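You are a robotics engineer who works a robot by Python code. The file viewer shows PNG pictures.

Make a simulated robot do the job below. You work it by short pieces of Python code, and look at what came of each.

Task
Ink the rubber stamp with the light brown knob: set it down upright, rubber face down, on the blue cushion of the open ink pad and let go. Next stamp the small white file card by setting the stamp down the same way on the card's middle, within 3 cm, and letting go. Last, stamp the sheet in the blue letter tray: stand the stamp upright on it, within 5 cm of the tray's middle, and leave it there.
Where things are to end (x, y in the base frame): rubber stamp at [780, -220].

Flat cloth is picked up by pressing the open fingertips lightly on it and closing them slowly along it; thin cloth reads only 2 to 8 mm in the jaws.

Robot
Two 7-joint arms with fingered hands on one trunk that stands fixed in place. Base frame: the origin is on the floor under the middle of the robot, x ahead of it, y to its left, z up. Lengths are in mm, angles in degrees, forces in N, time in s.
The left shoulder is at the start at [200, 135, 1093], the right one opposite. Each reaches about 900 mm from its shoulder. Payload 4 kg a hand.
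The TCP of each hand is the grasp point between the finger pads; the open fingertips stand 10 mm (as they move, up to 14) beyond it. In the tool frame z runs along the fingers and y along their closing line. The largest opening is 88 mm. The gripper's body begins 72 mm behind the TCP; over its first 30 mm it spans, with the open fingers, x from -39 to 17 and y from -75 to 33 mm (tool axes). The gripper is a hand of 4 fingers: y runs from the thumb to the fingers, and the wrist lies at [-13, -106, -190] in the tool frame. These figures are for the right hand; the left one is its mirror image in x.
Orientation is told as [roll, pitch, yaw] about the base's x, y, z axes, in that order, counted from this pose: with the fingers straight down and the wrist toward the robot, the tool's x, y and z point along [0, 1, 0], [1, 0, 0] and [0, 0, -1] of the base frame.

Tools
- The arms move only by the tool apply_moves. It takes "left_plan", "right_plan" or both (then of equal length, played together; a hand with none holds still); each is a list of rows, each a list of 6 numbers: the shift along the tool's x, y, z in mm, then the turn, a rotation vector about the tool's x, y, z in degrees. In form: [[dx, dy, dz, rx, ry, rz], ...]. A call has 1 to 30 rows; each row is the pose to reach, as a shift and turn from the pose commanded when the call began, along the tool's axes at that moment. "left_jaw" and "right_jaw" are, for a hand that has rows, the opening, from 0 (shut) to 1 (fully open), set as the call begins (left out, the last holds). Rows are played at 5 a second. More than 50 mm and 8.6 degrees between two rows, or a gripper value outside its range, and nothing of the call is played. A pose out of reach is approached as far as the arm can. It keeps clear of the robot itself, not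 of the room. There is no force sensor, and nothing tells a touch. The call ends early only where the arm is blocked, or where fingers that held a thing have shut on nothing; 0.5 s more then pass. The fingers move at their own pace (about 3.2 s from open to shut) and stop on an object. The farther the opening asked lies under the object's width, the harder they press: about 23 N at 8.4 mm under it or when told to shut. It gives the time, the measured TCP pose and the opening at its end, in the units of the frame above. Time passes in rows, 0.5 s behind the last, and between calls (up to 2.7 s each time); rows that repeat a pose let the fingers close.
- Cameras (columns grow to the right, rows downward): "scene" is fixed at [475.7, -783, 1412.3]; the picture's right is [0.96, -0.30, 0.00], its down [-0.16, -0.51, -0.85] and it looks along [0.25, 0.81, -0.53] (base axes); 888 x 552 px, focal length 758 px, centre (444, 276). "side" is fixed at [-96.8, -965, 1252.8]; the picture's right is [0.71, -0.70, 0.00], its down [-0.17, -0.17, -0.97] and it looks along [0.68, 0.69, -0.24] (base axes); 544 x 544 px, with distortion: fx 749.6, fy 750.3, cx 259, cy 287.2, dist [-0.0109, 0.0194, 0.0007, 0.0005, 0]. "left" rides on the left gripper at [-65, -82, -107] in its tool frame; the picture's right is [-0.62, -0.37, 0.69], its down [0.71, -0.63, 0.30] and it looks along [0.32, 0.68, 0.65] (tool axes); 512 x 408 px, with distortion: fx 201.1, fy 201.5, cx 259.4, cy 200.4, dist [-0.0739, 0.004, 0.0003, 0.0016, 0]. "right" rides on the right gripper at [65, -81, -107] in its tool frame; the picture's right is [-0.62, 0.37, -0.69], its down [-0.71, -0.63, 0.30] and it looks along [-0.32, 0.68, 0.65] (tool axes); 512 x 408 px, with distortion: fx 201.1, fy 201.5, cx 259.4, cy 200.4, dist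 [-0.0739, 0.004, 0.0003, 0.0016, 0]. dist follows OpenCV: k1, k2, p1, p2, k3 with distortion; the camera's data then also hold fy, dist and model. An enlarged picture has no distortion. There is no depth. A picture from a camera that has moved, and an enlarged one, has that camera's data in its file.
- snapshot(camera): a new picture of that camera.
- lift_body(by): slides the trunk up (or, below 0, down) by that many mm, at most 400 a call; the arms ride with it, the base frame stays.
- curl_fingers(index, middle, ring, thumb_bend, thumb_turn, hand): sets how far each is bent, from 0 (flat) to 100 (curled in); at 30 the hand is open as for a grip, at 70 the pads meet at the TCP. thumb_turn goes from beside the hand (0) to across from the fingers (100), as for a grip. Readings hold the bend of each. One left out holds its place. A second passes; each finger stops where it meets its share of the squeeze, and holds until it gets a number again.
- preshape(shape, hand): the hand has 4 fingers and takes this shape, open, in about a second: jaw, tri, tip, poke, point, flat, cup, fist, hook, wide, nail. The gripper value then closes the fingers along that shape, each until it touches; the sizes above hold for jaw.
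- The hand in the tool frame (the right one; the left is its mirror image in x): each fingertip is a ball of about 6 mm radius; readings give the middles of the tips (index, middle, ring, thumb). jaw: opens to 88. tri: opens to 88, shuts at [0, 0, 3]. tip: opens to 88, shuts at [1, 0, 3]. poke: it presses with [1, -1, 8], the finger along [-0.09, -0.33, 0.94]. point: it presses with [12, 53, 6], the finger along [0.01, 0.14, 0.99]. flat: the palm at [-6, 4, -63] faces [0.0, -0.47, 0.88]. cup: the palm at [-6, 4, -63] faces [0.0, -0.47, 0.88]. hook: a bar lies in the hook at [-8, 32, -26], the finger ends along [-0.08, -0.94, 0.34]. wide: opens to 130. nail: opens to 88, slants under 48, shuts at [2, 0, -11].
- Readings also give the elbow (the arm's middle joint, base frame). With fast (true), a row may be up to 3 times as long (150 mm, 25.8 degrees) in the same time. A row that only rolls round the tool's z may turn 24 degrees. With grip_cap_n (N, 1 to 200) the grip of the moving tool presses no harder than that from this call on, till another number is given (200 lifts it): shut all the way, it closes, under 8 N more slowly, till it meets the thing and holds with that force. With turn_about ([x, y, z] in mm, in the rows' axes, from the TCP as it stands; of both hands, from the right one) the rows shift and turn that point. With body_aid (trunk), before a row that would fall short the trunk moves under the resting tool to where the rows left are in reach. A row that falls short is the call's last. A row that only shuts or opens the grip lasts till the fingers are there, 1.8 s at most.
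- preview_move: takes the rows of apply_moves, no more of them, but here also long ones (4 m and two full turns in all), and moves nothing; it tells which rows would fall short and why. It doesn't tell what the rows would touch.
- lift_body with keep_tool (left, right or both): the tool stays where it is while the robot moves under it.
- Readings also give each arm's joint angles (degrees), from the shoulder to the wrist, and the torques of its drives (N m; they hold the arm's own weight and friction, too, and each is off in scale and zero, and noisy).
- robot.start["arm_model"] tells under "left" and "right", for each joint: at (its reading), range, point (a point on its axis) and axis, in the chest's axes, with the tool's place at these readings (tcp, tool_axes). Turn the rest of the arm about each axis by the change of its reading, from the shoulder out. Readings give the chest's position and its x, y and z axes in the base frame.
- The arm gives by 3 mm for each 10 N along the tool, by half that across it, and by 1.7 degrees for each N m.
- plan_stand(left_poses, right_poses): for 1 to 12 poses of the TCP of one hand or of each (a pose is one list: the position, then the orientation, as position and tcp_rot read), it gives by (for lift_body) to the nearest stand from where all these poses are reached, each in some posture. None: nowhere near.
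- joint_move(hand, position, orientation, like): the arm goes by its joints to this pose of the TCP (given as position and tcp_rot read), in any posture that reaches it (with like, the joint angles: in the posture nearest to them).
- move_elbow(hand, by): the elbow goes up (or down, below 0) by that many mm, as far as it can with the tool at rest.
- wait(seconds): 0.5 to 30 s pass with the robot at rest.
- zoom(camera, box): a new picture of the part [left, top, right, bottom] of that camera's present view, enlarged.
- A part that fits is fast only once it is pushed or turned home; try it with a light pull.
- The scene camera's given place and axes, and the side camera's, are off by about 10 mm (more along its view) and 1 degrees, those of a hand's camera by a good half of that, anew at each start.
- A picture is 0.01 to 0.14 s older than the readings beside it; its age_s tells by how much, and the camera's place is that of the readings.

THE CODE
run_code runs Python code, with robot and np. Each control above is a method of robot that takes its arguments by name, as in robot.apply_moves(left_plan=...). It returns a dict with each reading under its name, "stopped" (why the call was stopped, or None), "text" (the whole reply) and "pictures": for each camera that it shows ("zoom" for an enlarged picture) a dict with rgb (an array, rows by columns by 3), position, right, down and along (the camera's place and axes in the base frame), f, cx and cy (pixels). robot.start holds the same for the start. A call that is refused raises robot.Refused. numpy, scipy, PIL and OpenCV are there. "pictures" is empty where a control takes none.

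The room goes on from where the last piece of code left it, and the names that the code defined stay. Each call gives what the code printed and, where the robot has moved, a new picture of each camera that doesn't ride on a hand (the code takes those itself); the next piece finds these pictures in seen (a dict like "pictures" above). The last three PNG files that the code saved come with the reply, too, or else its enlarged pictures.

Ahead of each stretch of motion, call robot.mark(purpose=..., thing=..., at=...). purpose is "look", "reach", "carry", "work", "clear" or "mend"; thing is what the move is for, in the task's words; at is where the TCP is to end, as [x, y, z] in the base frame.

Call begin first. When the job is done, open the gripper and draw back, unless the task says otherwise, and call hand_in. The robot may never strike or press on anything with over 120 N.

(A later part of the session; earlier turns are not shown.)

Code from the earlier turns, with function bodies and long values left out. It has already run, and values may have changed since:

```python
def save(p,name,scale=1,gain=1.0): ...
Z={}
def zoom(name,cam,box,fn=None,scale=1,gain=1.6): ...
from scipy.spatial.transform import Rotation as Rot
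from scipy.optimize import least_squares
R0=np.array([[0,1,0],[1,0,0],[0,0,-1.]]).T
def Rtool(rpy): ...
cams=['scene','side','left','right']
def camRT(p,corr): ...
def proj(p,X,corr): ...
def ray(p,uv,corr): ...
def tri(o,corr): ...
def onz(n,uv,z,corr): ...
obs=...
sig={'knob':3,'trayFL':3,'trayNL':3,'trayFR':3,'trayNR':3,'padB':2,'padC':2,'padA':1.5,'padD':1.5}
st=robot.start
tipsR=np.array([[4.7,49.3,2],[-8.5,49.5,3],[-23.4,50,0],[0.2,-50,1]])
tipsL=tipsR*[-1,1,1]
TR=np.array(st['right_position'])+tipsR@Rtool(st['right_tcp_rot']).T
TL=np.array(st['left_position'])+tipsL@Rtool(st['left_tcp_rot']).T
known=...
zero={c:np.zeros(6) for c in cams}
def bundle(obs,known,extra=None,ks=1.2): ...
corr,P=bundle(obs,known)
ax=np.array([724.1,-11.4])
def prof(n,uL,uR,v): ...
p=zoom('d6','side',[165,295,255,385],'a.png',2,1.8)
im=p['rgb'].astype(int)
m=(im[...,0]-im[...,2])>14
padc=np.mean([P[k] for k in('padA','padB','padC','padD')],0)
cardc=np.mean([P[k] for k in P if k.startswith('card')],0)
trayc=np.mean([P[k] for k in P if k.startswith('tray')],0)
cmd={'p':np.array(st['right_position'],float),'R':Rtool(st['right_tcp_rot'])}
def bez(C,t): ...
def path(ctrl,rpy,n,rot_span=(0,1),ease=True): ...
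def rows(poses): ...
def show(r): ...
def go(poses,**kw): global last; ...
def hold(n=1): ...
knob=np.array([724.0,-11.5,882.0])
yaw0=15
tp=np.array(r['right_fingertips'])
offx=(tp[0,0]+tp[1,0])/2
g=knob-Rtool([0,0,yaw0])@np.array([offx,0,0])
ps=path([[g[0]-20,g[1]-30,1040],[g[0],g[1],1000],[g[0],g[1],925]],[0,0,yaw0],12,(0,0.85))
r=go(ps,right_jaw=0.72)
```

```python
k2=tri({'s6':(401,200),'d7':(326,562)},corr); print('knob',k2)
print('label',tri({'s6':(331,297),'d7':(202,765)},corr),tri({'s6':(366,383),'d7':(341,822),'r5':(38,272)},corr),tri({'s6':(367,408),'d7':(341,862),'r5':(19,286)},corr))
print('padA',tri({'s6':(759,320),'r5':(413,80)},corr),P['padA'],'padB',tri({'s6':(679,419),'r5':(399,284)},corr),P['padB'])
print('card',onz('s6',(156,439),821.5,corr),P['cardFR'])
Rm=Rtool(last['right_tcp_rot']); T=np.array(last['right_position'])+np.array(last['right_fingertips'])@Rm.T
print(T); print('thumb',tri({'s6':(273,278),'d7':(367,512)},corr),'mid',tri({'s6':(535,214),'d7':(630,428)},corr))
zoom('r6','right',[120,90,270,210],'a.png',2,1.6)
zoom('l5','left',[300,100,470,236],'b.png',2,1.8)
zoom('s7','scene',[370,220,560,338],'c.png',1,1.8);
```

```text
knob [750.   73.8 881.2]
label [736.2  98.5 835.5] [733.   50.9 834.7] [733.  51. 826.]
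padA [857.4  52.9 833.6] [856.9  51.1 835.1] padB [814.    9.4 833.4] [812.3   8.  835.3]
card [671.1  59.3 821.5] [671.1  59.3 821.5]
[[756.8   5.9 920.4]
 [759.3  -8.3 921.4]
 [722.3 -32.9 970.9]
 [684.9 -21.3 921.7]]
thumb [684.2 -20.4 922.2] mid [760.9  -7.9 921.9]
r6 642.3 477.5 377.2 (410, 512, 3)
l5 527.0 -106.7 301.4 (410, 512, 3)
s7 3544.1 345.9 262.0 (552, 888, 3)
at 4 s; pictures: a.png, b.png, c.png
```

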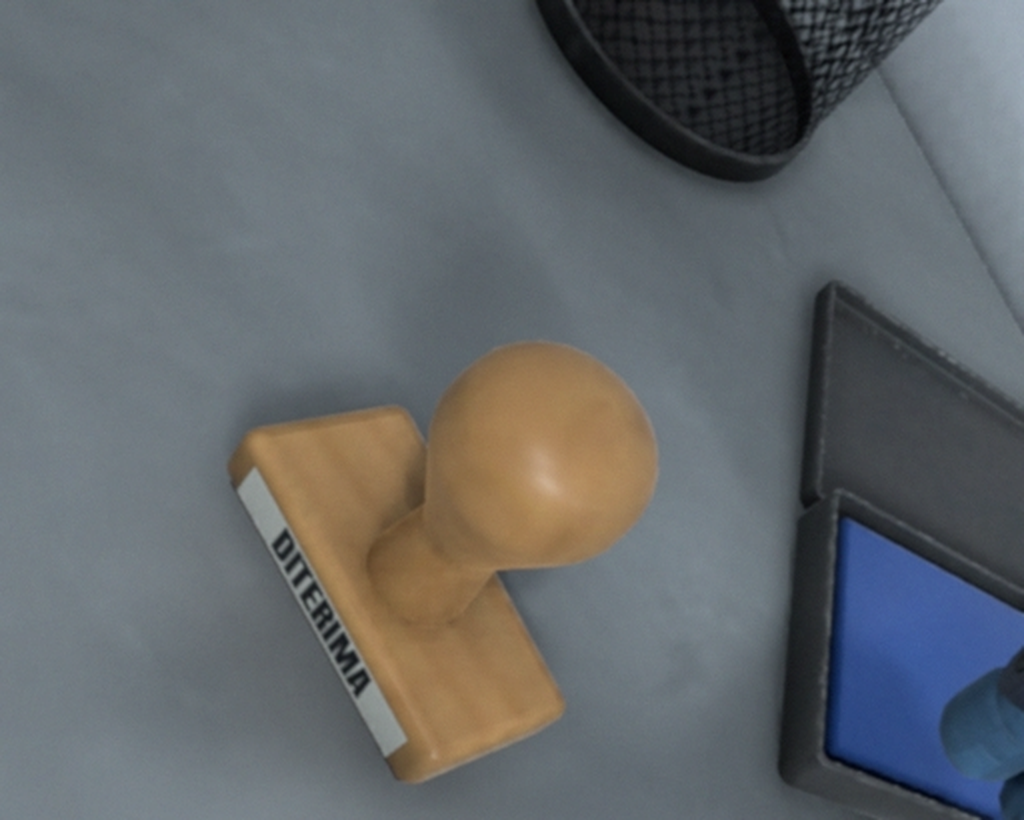

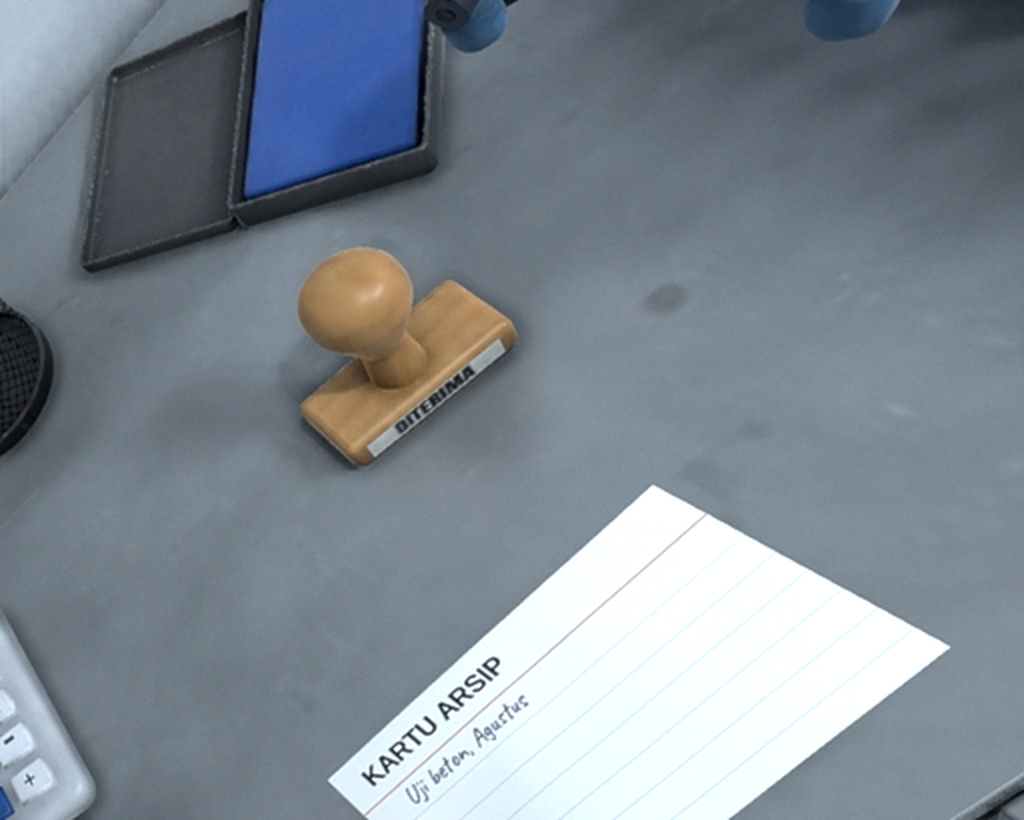

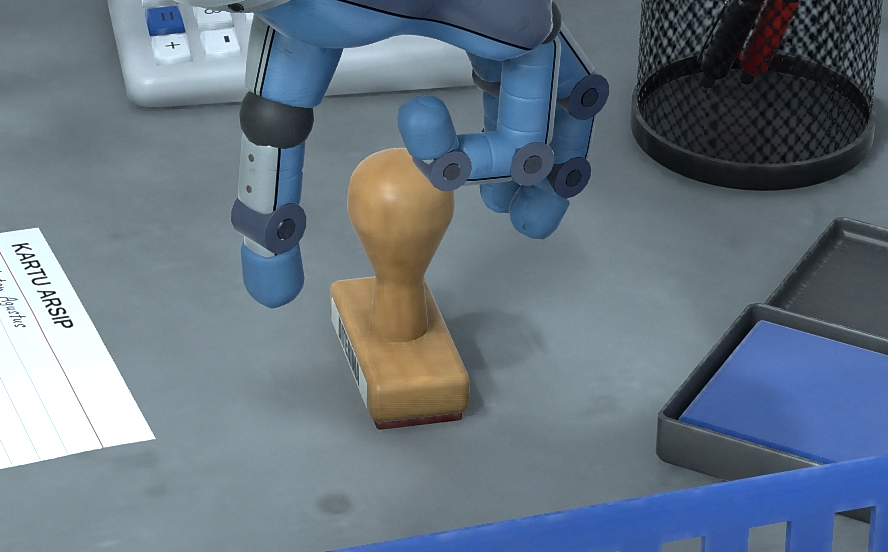

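```python
o={'s6':(401,200),'d7':(326,562),'r6':(542,456),'l5':(356,302)}
k2=tri(o,corr); print('knob',k2,[onz(n,uv,882,corr) for n,uv in o.items()])
a=tri({'s6':(331,297),'d7':(202,765),'r6':(255,468),'l5':(367,444)},corr); b=tri({'s6':(366,383),'d7':(341,822),'r6':(407,741),'l5':(500,338)},corr)
print(a,b,np.degrees(np.arctan2(*(b-a)[1::-1])))
knob=np.array([k2[0],k2[1],882.])
bias=np.array([1.2,0,0.6])  # arm stands this much short of its aim
g=np.array([knob[0],knob[1],883.5])+bias
robot.mark(purpose='reach',thing='rubber stamp',at=g.round(1).tolist())
ps=path([[g[0]-4,g[1]-20,928],[g[0],g[1],930],[g[0],g[1],915],g],[0,0,yaw0],9)
print(np.array([p for p,_ in ps]))
r=go(ps)
zoom('r7','right',[170,150,350,294],'a.png',2,1.8)
zoom('s8','scene',[370,220,560,338],'b.png',1,1.8)
zoom('d8','side',[130,250,250,370],'c.png',2,1.8);
```

```text
knob [749.5  73.5 881.4] [array([749.6,  73.1, 882. ]), array([747.7,  70.5, 882. ]), array([748.5,  74.6, 882. ]), array([749.1,  72.7, 882. ])]
[736.3  98.9 835.6] [732.4  49.9 835.4] -94.60614985004946
[[725.7  -5.8 925.2]
 [729.4   4.7 925.7]
 [734.4  19.4 926.4]
 [740.1  36.9 926.7]
 [745.8  55.4 925.2]
 [749.8  70.  915.8]
 [750.6  73.2 900.8]
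 [750.7  73.5 889.7]
 [750.7  73.5 884.1]]
stopped None t 6.6
  right_position [749.0, 73.4, 884.8]
  right_tcp_rot [0.1, -0.2, 14.9]
  right_finger_gap 64.7
  right_bend [41.0, 41.0, 95.0, 41.0, 99.0]
  right_fingertips [[7.5, 37.9, 3.8], [-6.9, 36.6, 2.8], [-21.0, -5.2, -46.9], [-0.3, -38.6, 2.3]]
  right_joint angles [-18.3, 44.2, 3.1, 103.7, 45.1, -7.3, -41.7]
  right_joint torques [0.41, -15.79, 0.56, -4.04, -0.06, -0.49, 0.05]
  left_position [603.7, 207.7, 1085.2]
  cmd [750.7  73.5 884.1]
r7 553.6 254.9 142.5 (410, 512, 3)
s8 3544.1 345.9 262.0 (552, 888, 3)
d8 3395.3 584.7 168.6 (544, 544, 3)
at 7 s; pictures: scene, side, a.png, b.png, c.png
```

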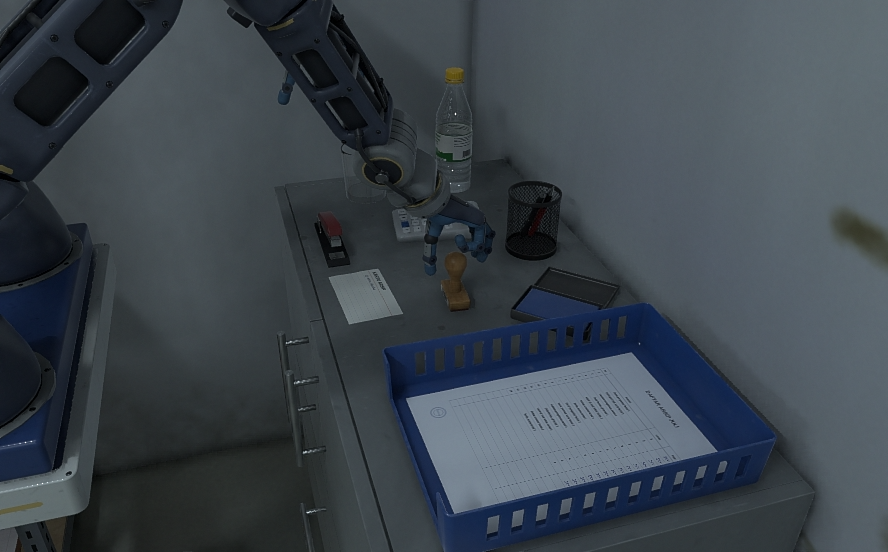

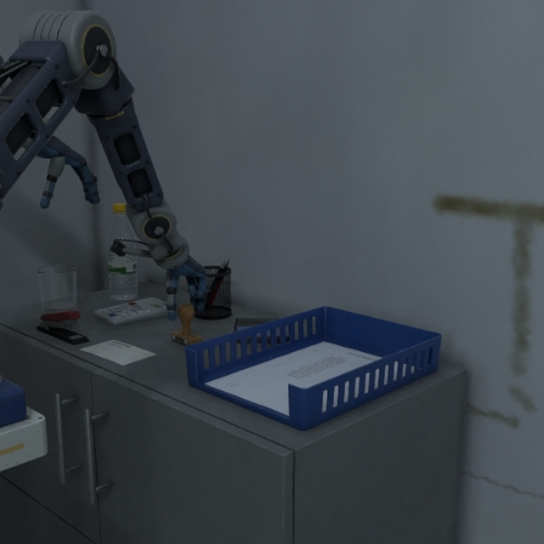

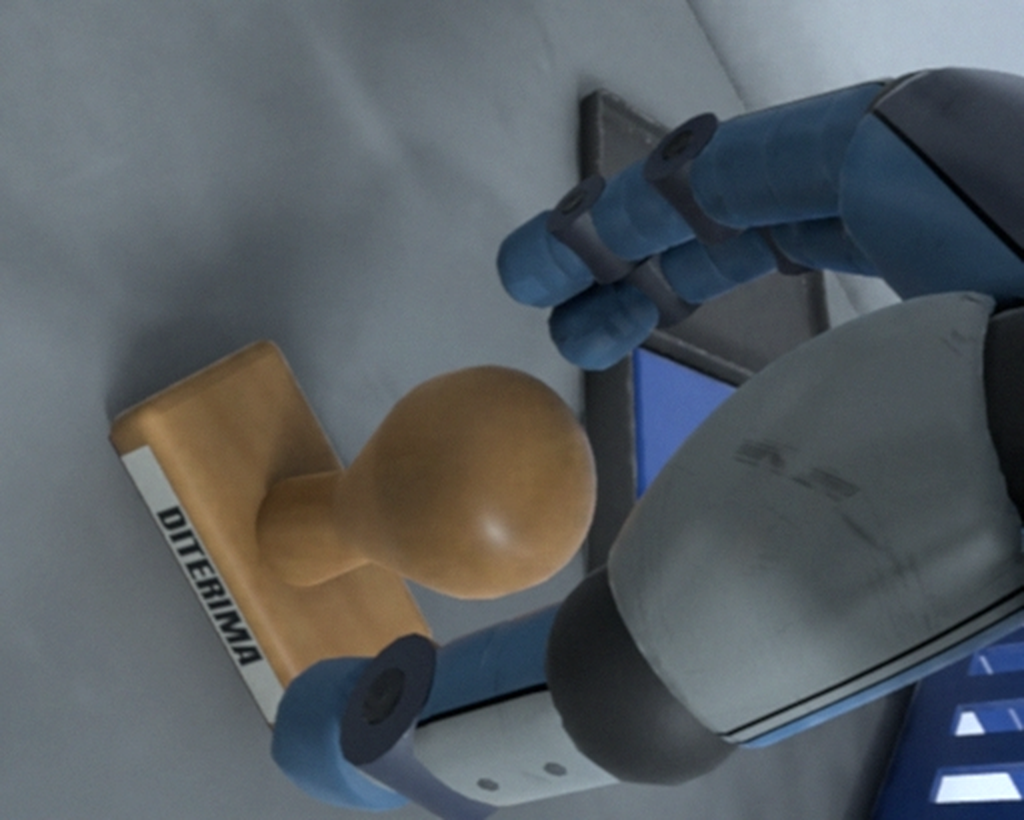

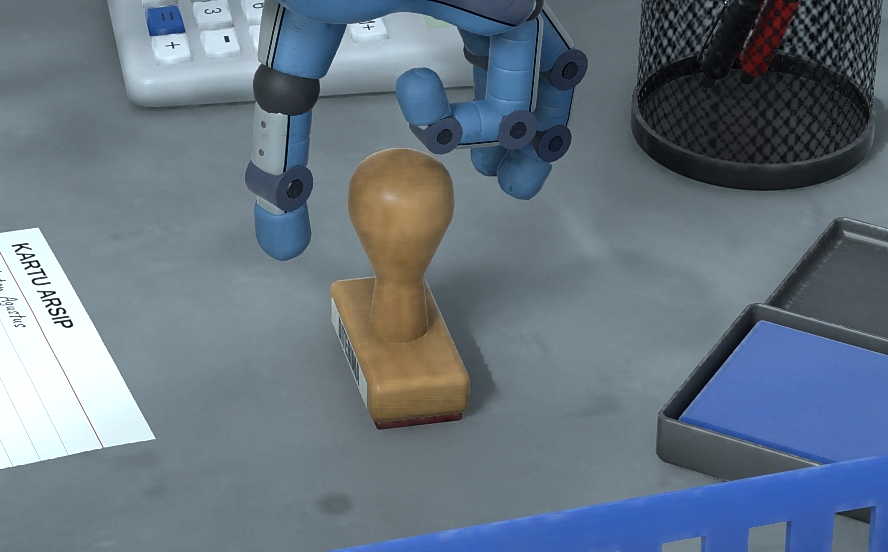

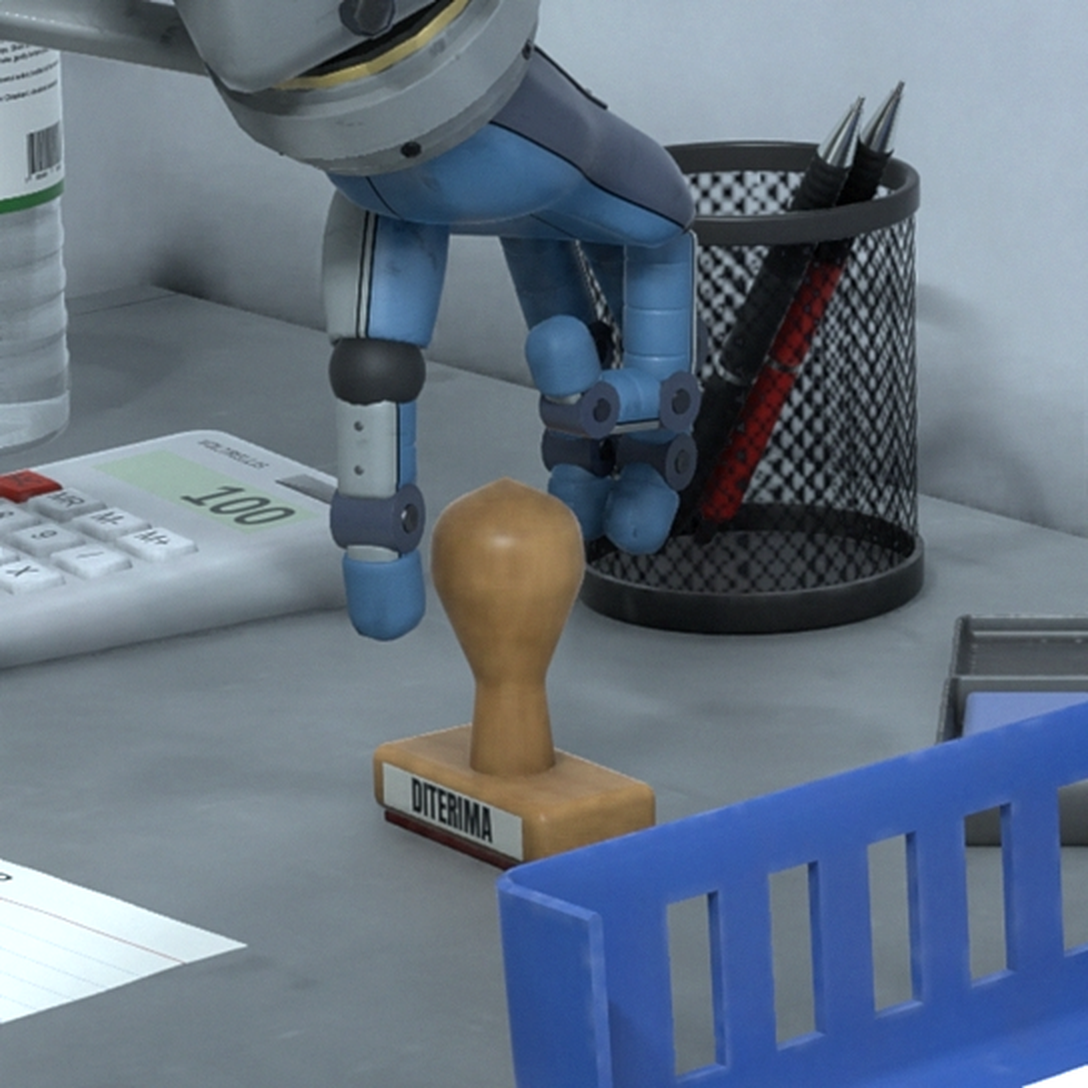

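```python
Rm=Rtool(last['right_tcp_rot']); print('knob in tool',(tri({'s8':(401,200),'d8':(508,562),'r7':(480,482)},corr)-last['right_position'])@Rm)
tgt=cmd['p']+[0,0,-1.5]
robot.mark(purpose='reach',thing='rubber stamp',at=tgt.round(1).tolist())
r=go([(tgt,cmd['R'])]*8,right_jaw=0.2,grip_cap_n=10)
zoom('r8','right',[170,150,350,294],'a.png',2,1.8)
zoom('s9','scene',[370,220,560,338],'b.png',1,1.8)
zoom('d9','side',[130,250,250,370],'c.png',2,1.8);
```

```text
knob in tool [-1.1  0.3  2.8]
stopped None t 8.4
  right_position [749.7, 72.3, 882.8]
  right_tcp_rot [0.1, -0.2, 14.9]
  right_finger_gap 25.2
  right_bend [61.0, 61.0, 99.0, 56.0, 100.0]
  right_fingertips [[7.7, 16.6, 2.8], [-8.3, 16.9, 3.1], [-21.1, -5.9, -50.6], [0.2, -21.0, 1.4]]
  right_joint angles [-18.1, 44.2, 3.2, 103.8, 45.0, -7.4, -41.7]
  right_joint torques [-0.22, -15.82, 0.17, -3.92, 0.02, -0.42, 0.02]
  left_position [603.7, 207.6, 1085.2]
  cmd [750.7  73.5 882.6]
r8 553.6 254.9 142.5 (410, 512, 3)
s9 3544.1 345.9 262.0 (552, 888, 3)
d9 3395.3 584.7 168.6 (544, 544, 3)
at 8 s; pictures: scene, side, a.png, b.png, c.png
```

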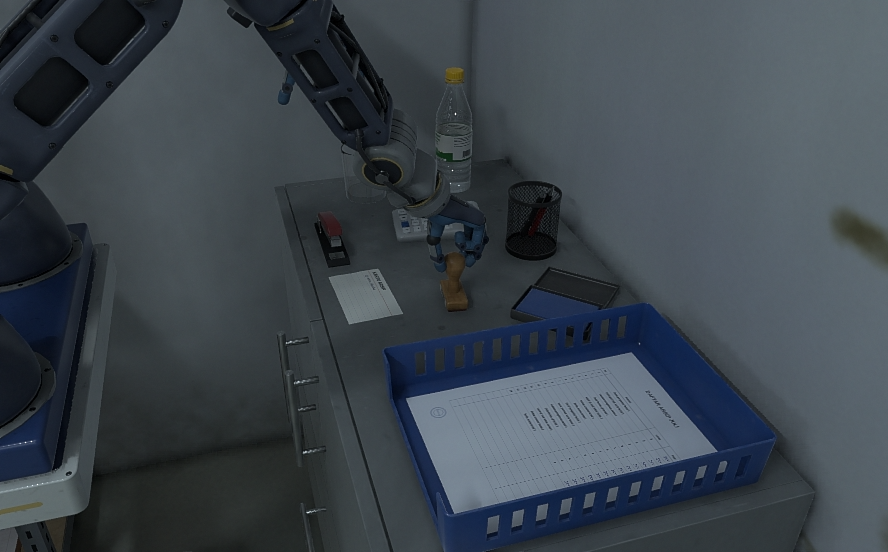

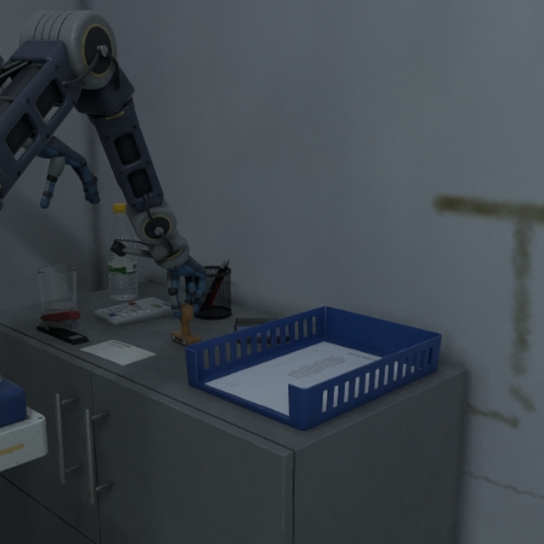

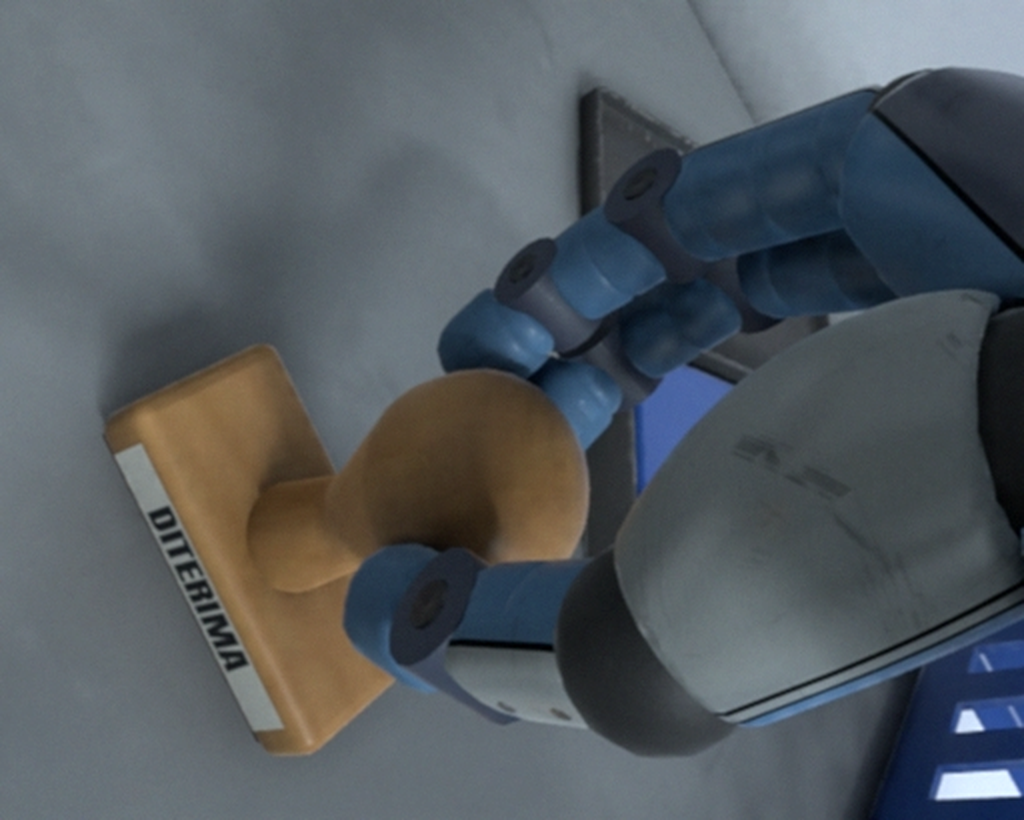

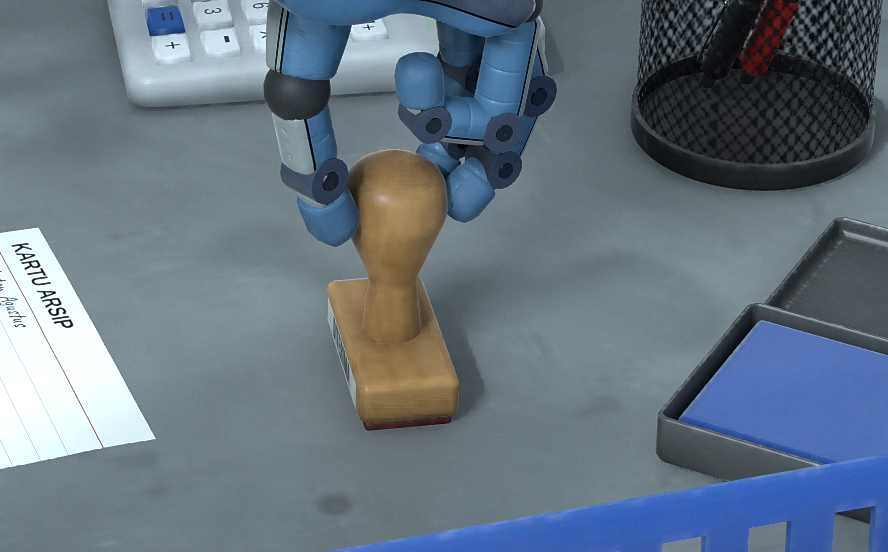

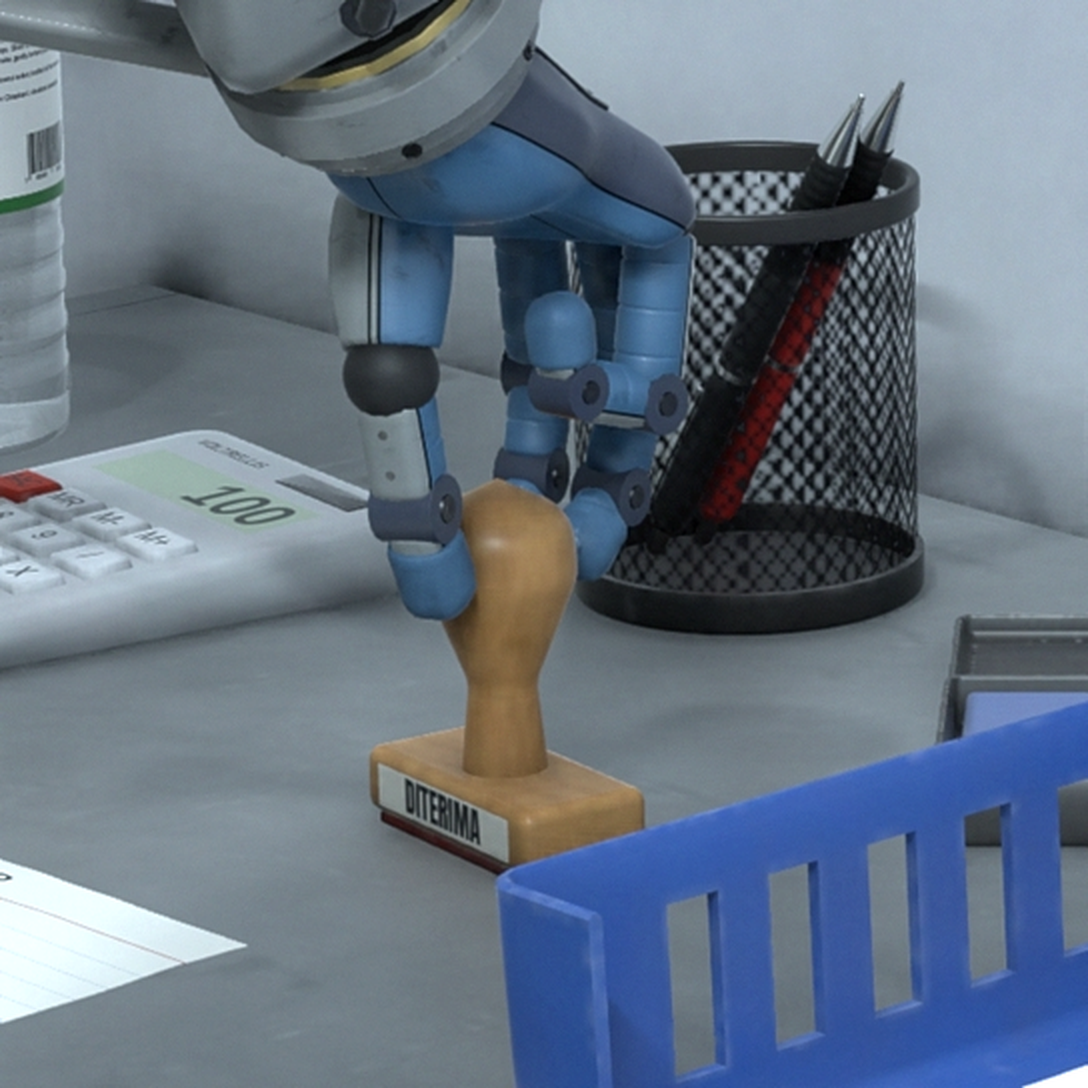

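```python
yaw1=60
g1=np.array([871.7,-3.3,896.7])
robot.mark(purpose='carry',thing='rubber stamp',at=g1.tolist())
p0=cmd['p']
ps=path([p0+[0,0,55],p0+[10,-6,70],g1+[-10,6,50],g1+[0,0,40],g1+[0,0,14]],[0,0,yaw1],14,(0.12,0.92))
print(np.array([p for p,_ in ps]))
pv=robot.preview_move(right_plan=rows(ps))['text']; print(pv)
if pv.startswith('every row'):
    r=go(ps)
    zoom('r9','right',[170,150,350,294],'a.png',2,1.8)
    zoom('s10','scene',[470,220,660,338],'b.png',1,1.8)
    zoom('d10','side',[210,250,330,370],'c.png',2,1.8);
```

```text
[[750.7  73.5 887.4]
 [751.1  73.3 896. ]
 [752.7  72.2 908. ]
 [758.2  68.8 921.6]
 [769.7  61.5 932.7]
 [785.1  51.7 939.1]
 [802.   40.9 941.9]
 [819.1  30.1 942.4]
 [835.4  19.7 940.8]
 [850.1  10.4 937.5]
 [862.    2.8 931.9]
 [869.4  -1.9 923.6]
 [871.5  -3.2 915.5]
 [871.7  -3.3 910.7]]
every row is in reach
right fingertips at the last pose, as now bent (base frame): [[872.0, 14.0, 909.0], [886.0, 7.0, 909.0], [886.0, -19.0, 963.0], [860.0, -22.0, 910.0]]
stopped None t 11.7
  right_position [868.7, -1.9, 913.0]
  right_tcp_rot [0.0, 0.1, 59.9]
  right_finger_gap 24.2
  right_bend [61.0, 60.0, 100.0, 56.0, 100.0]
  right_fingertips [[7.7, 16.6, 2.8], [-6.7, 15.9, 4.3], [-21.1, -4.2, -55.4], [0.2, -21.0, 1.4]]
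  right_joint angles [3.4, 61.6, 14.1, 59.9, 28.4, 42.2, -77.2]
  right_joint torques [-0.07, -19.94, 1.73, -4.88, 0.39, -0.19, 0.04]
  left_position [603.7, 207.5, 1085.3]
  cmd [871.7  -3.3 910.7]
r9 553.6 254.9 142.5 (410, 512, 3)
s10 3544.1 -121.5 262.0 (552, 888, 3)
d10 3397.7 222.0 168.5 (544, 544, 3)
at 12 s; pictures: scene, side, a.png, b.png, c.png
```

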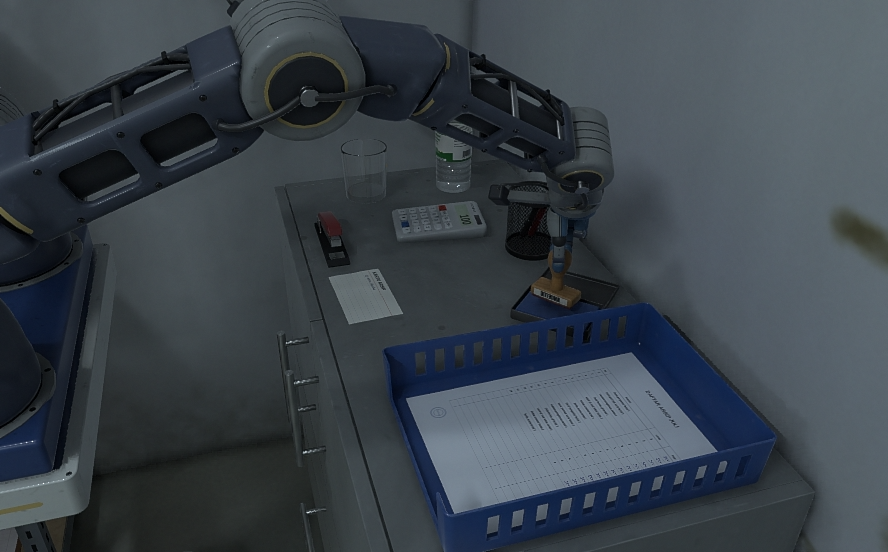

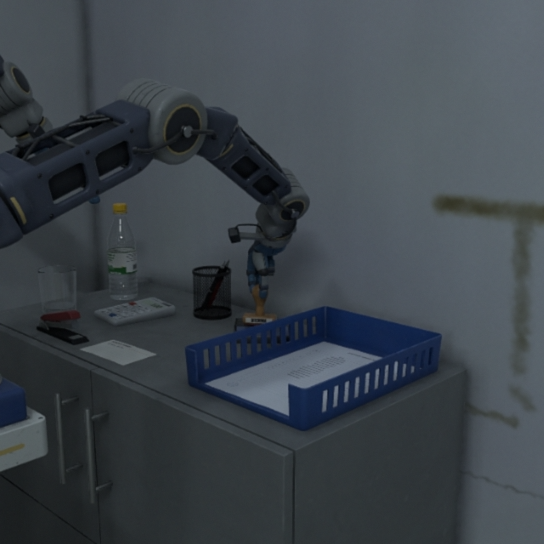

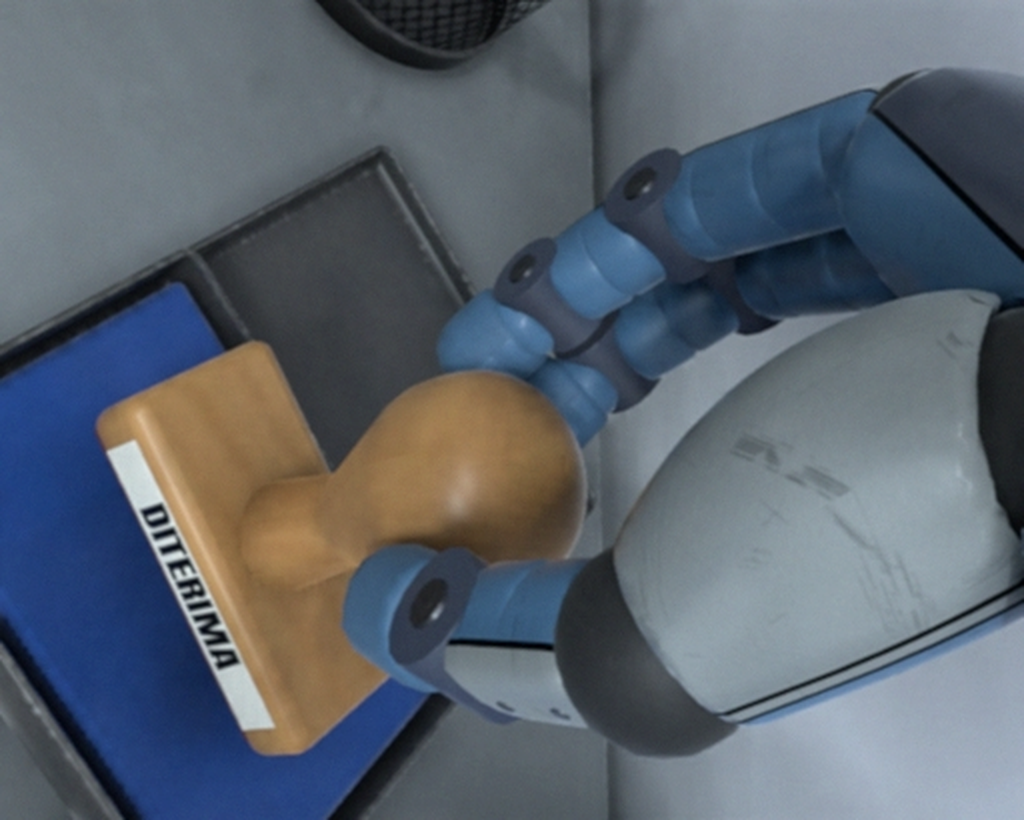

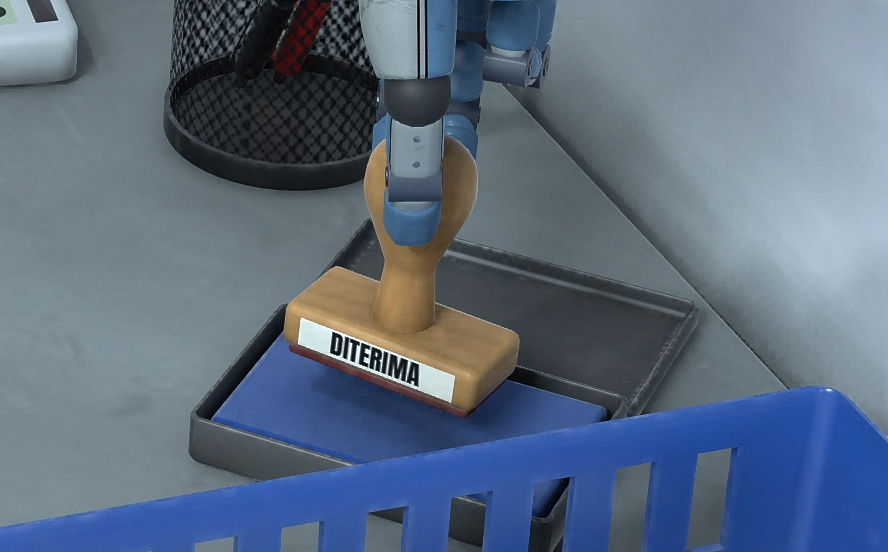

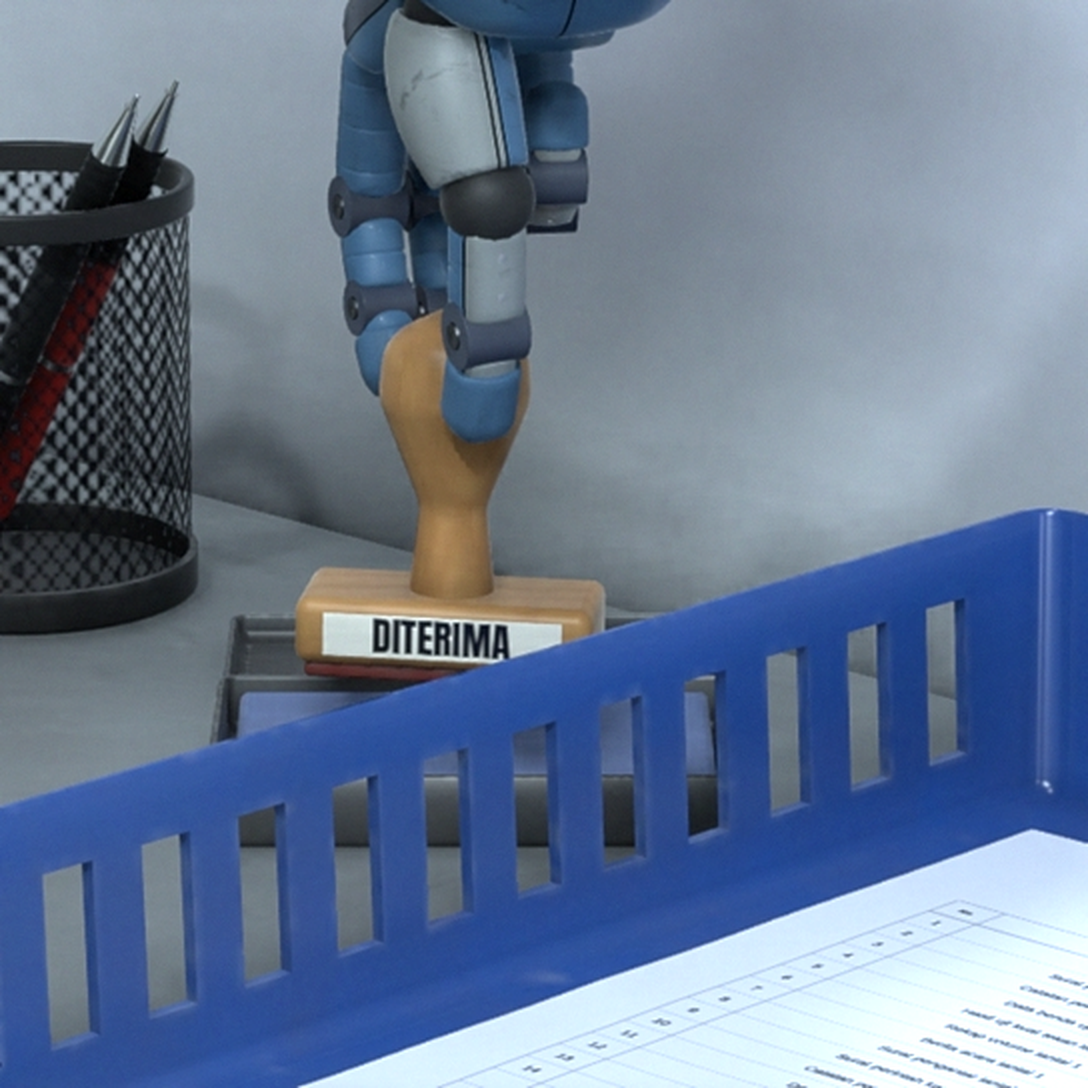

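```python
def stamp_pose(LT,LB,RT,RB):
    LT,LB,RT,RB=[tri(o,corr) for o in (LT,LB,RT,RB)]
    d=(RT+RB-LT-LB); h=np.arctan2(d[1],d[0]); n=np.array([-np.sin(h),np.cos(h),0])
    c=(LT+LB+RT+RB)/4+14.5*n-[0,0,10.1]
    print('label',LT,LB,RT,RB); print('base centre',c,'heading',round(np.degrees(h),1),'slope',round(np.degrees(np.arctan2(d[2],np.hypot(d[0],d[1]))),1)); return c,np.degrees(h)
c,h=stamp_pose({'s10':(301,318),'d10':(323,612),'r9':(134,440)},{'s10':(298,344),'d10':(323,656),'r9':(107,452)},{'s10':(455,376),'d10':(562,624),'r9':(275,727)},{'s10':(451,403),'r9':(244,730)})
dz=835.2-c[2]; print(dz)
assert -19<dz<-13
tgt=cmd['p']+np.r_[np.clip(padc[:2]-c[:2],-4,4),dz-1.0]
robot.mark(purpose='carry',thing='rubber stamp',at=tgt.round(1).tolist())
r=go(path([[tgt[0],tgt[1],cmd['p'][2]-5],tgt],None,5))
zoom('r10','right',[170,150,350,294],'a.png',2,1.8)
zoom('s11','scene',[470,220,660,338],'b.png',1,1.8)
zoom('l6','left',[320,50,420,130],'c.png',2,1.8);
```

```text
label [839.4   7.1 865.7] [839.4   7.2 856.5] [869.5 -32.  865.1] [869.3 -32.4 856.7]
base centre [865.9  -3.7 850.9] heading -52.7 slope -0.2
-15.70001723008329
stopped None t 13.0
  right_position [874.4, -4.2, 896.8]
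  right_tcp_rot [0.0, -0.2, 59.9]
  right_finger_gap 24.6
  right_bend [61.0, 61.0, 100.0, 56.0, 100.0]
  right_fingertips [[6.9, 16.1, 2.8], [-7.9, 16.1, 3.5], [-21.1, -4.2, -55.4], [-0.3, -22.4, 1.7]]
  right_joint angles [3.6, 64.0, 14.3, 57.9, 28.3, 42.0, -77.9]
  right_joint torques [0.48, -16.32, 0.85, -3.67, -0.07, -0.08, -0.08]
  left_position [603.6, 207.5, 1085.4]
  cmd [875.2  -5.1 894. ]
r10 553.6 254.9 142.5 (410, 512, 3)
s11 3544.1 -121.5 262.0 (552, 888, 3)
l6 866.6 -258.7 716.9 (410, 512, 3)
at 13 s; pictures: scene, side, a.png, b.png, c.png
```

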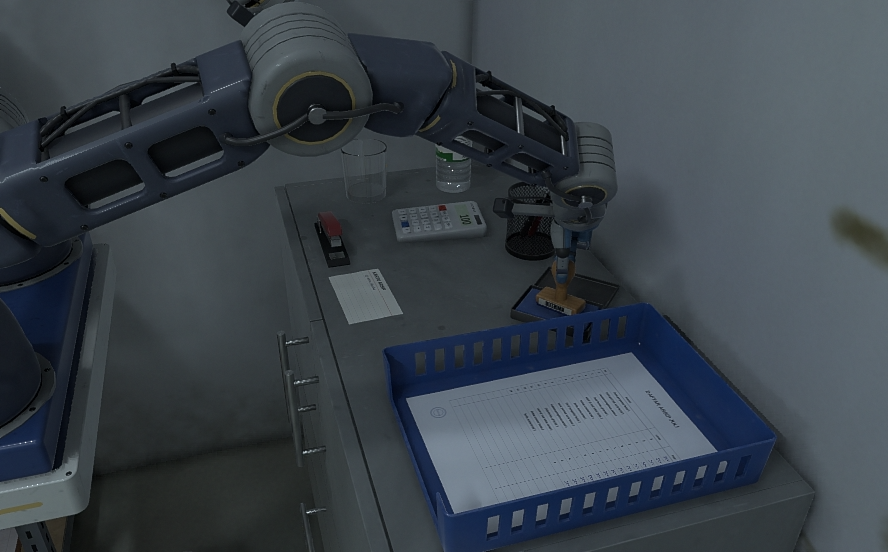

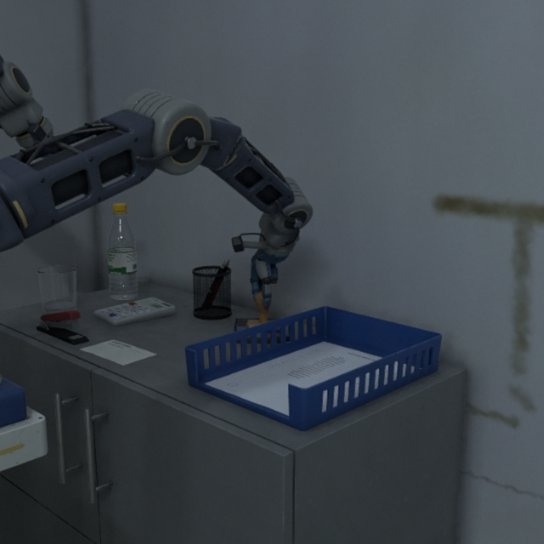

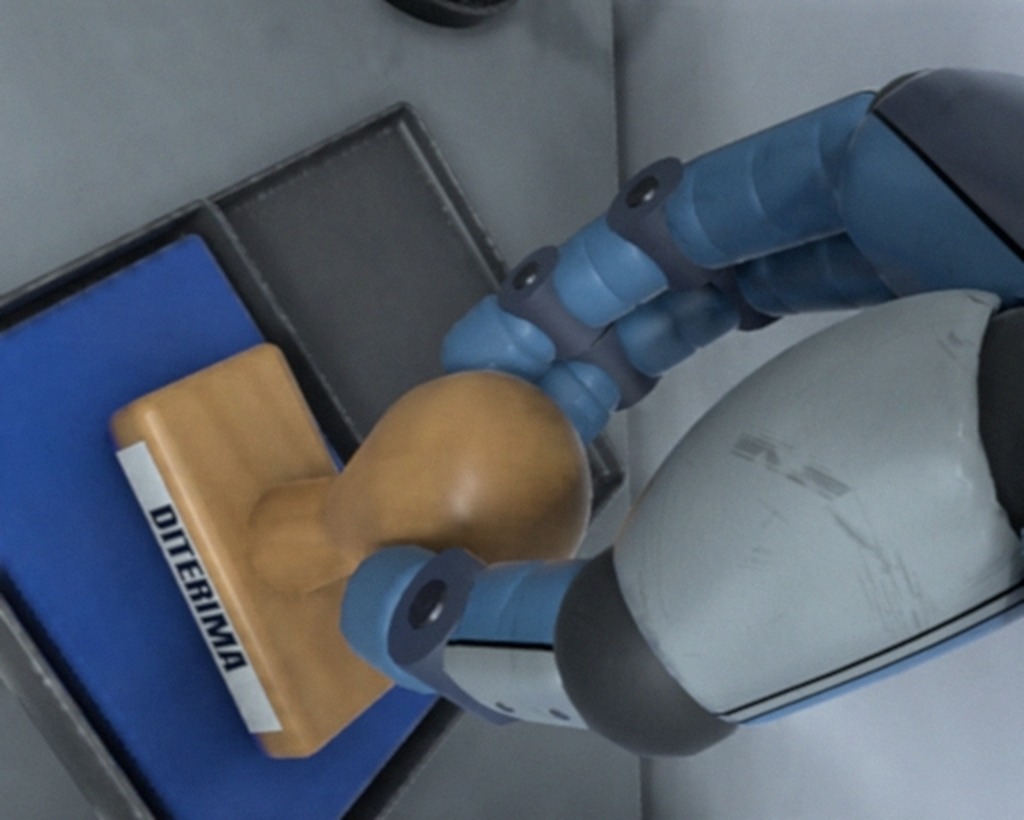

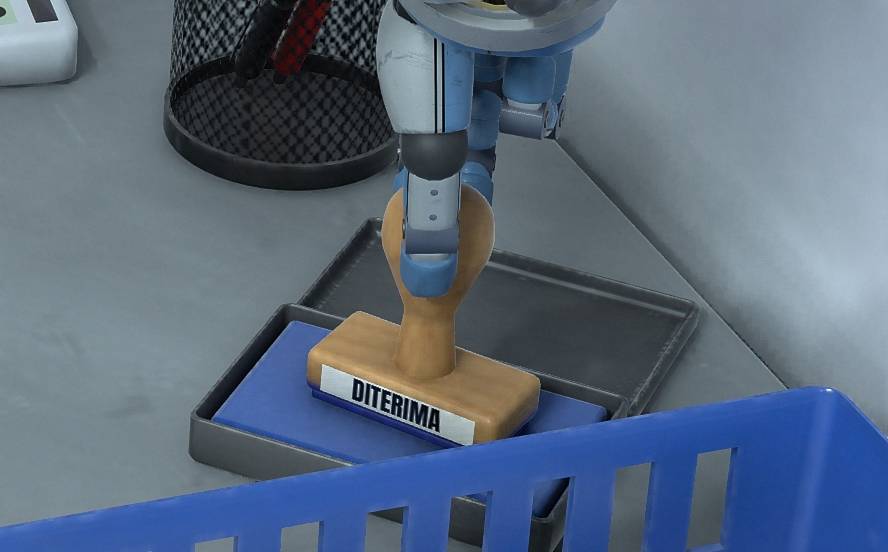

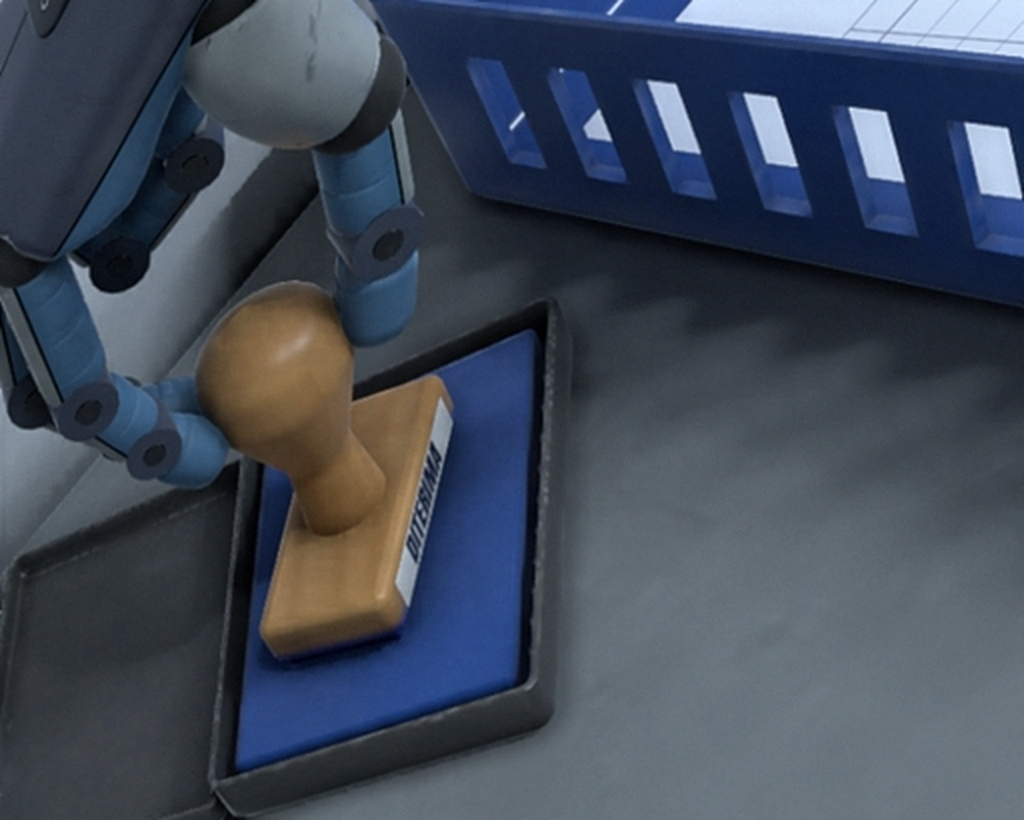

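```python
tgt=cmd['p']+[0,0,2.0]
robot.mark(purpose='clear',thing='rubber stamp',at=tgt.round(1).tolist())
r=go(path([tgt],None,7),right_jaw=0.72)
zoom('r11','right',[170,150,350,294],'a.png',2,1.8)
zoom('s12','scene',[470,220,660,338],'b.png',1,1.8)
zoom('l7','left',[310,40,420,128],'c.png',2,1.8);
```

```text
stopped None t 15.4
  right_position [874.4, -5.9, 896.8]
  right_tcp_rot [0.0, 0.0, 59.8]
  right_finger_gap 65.5
  right_bend [41.0, 42.0, 95.0, 40.0, 99.0]
  right_fingertips [[7.8, 38.0, 4.1], [-6.5, 36.7, 3.2], [-21.0, -6.1, -46.9], [-0.1, -38.4, 3.2]]
  right_joint angles [3.6, 64.0, 14.3, 58.0, 28.2, 42.1, -77.8]
  right_joint torques [-0.34, -19.69, 1.78, -5.17, 0.29, -0.01, 0.05]
  left_position [603.7, 207.5, 1085.2]
  cmd [875.2  -5.1 896. ]
r11 553.6 254.9 142.5 (410, 512, 3)
s12 3544.1 -121.5 262.0 (552, 888, 3)
l7 780.0 -190.2 693.7 (410, 512, 3)
at 15 s; pictures: scene, side, a.png, b.png, c.png
```

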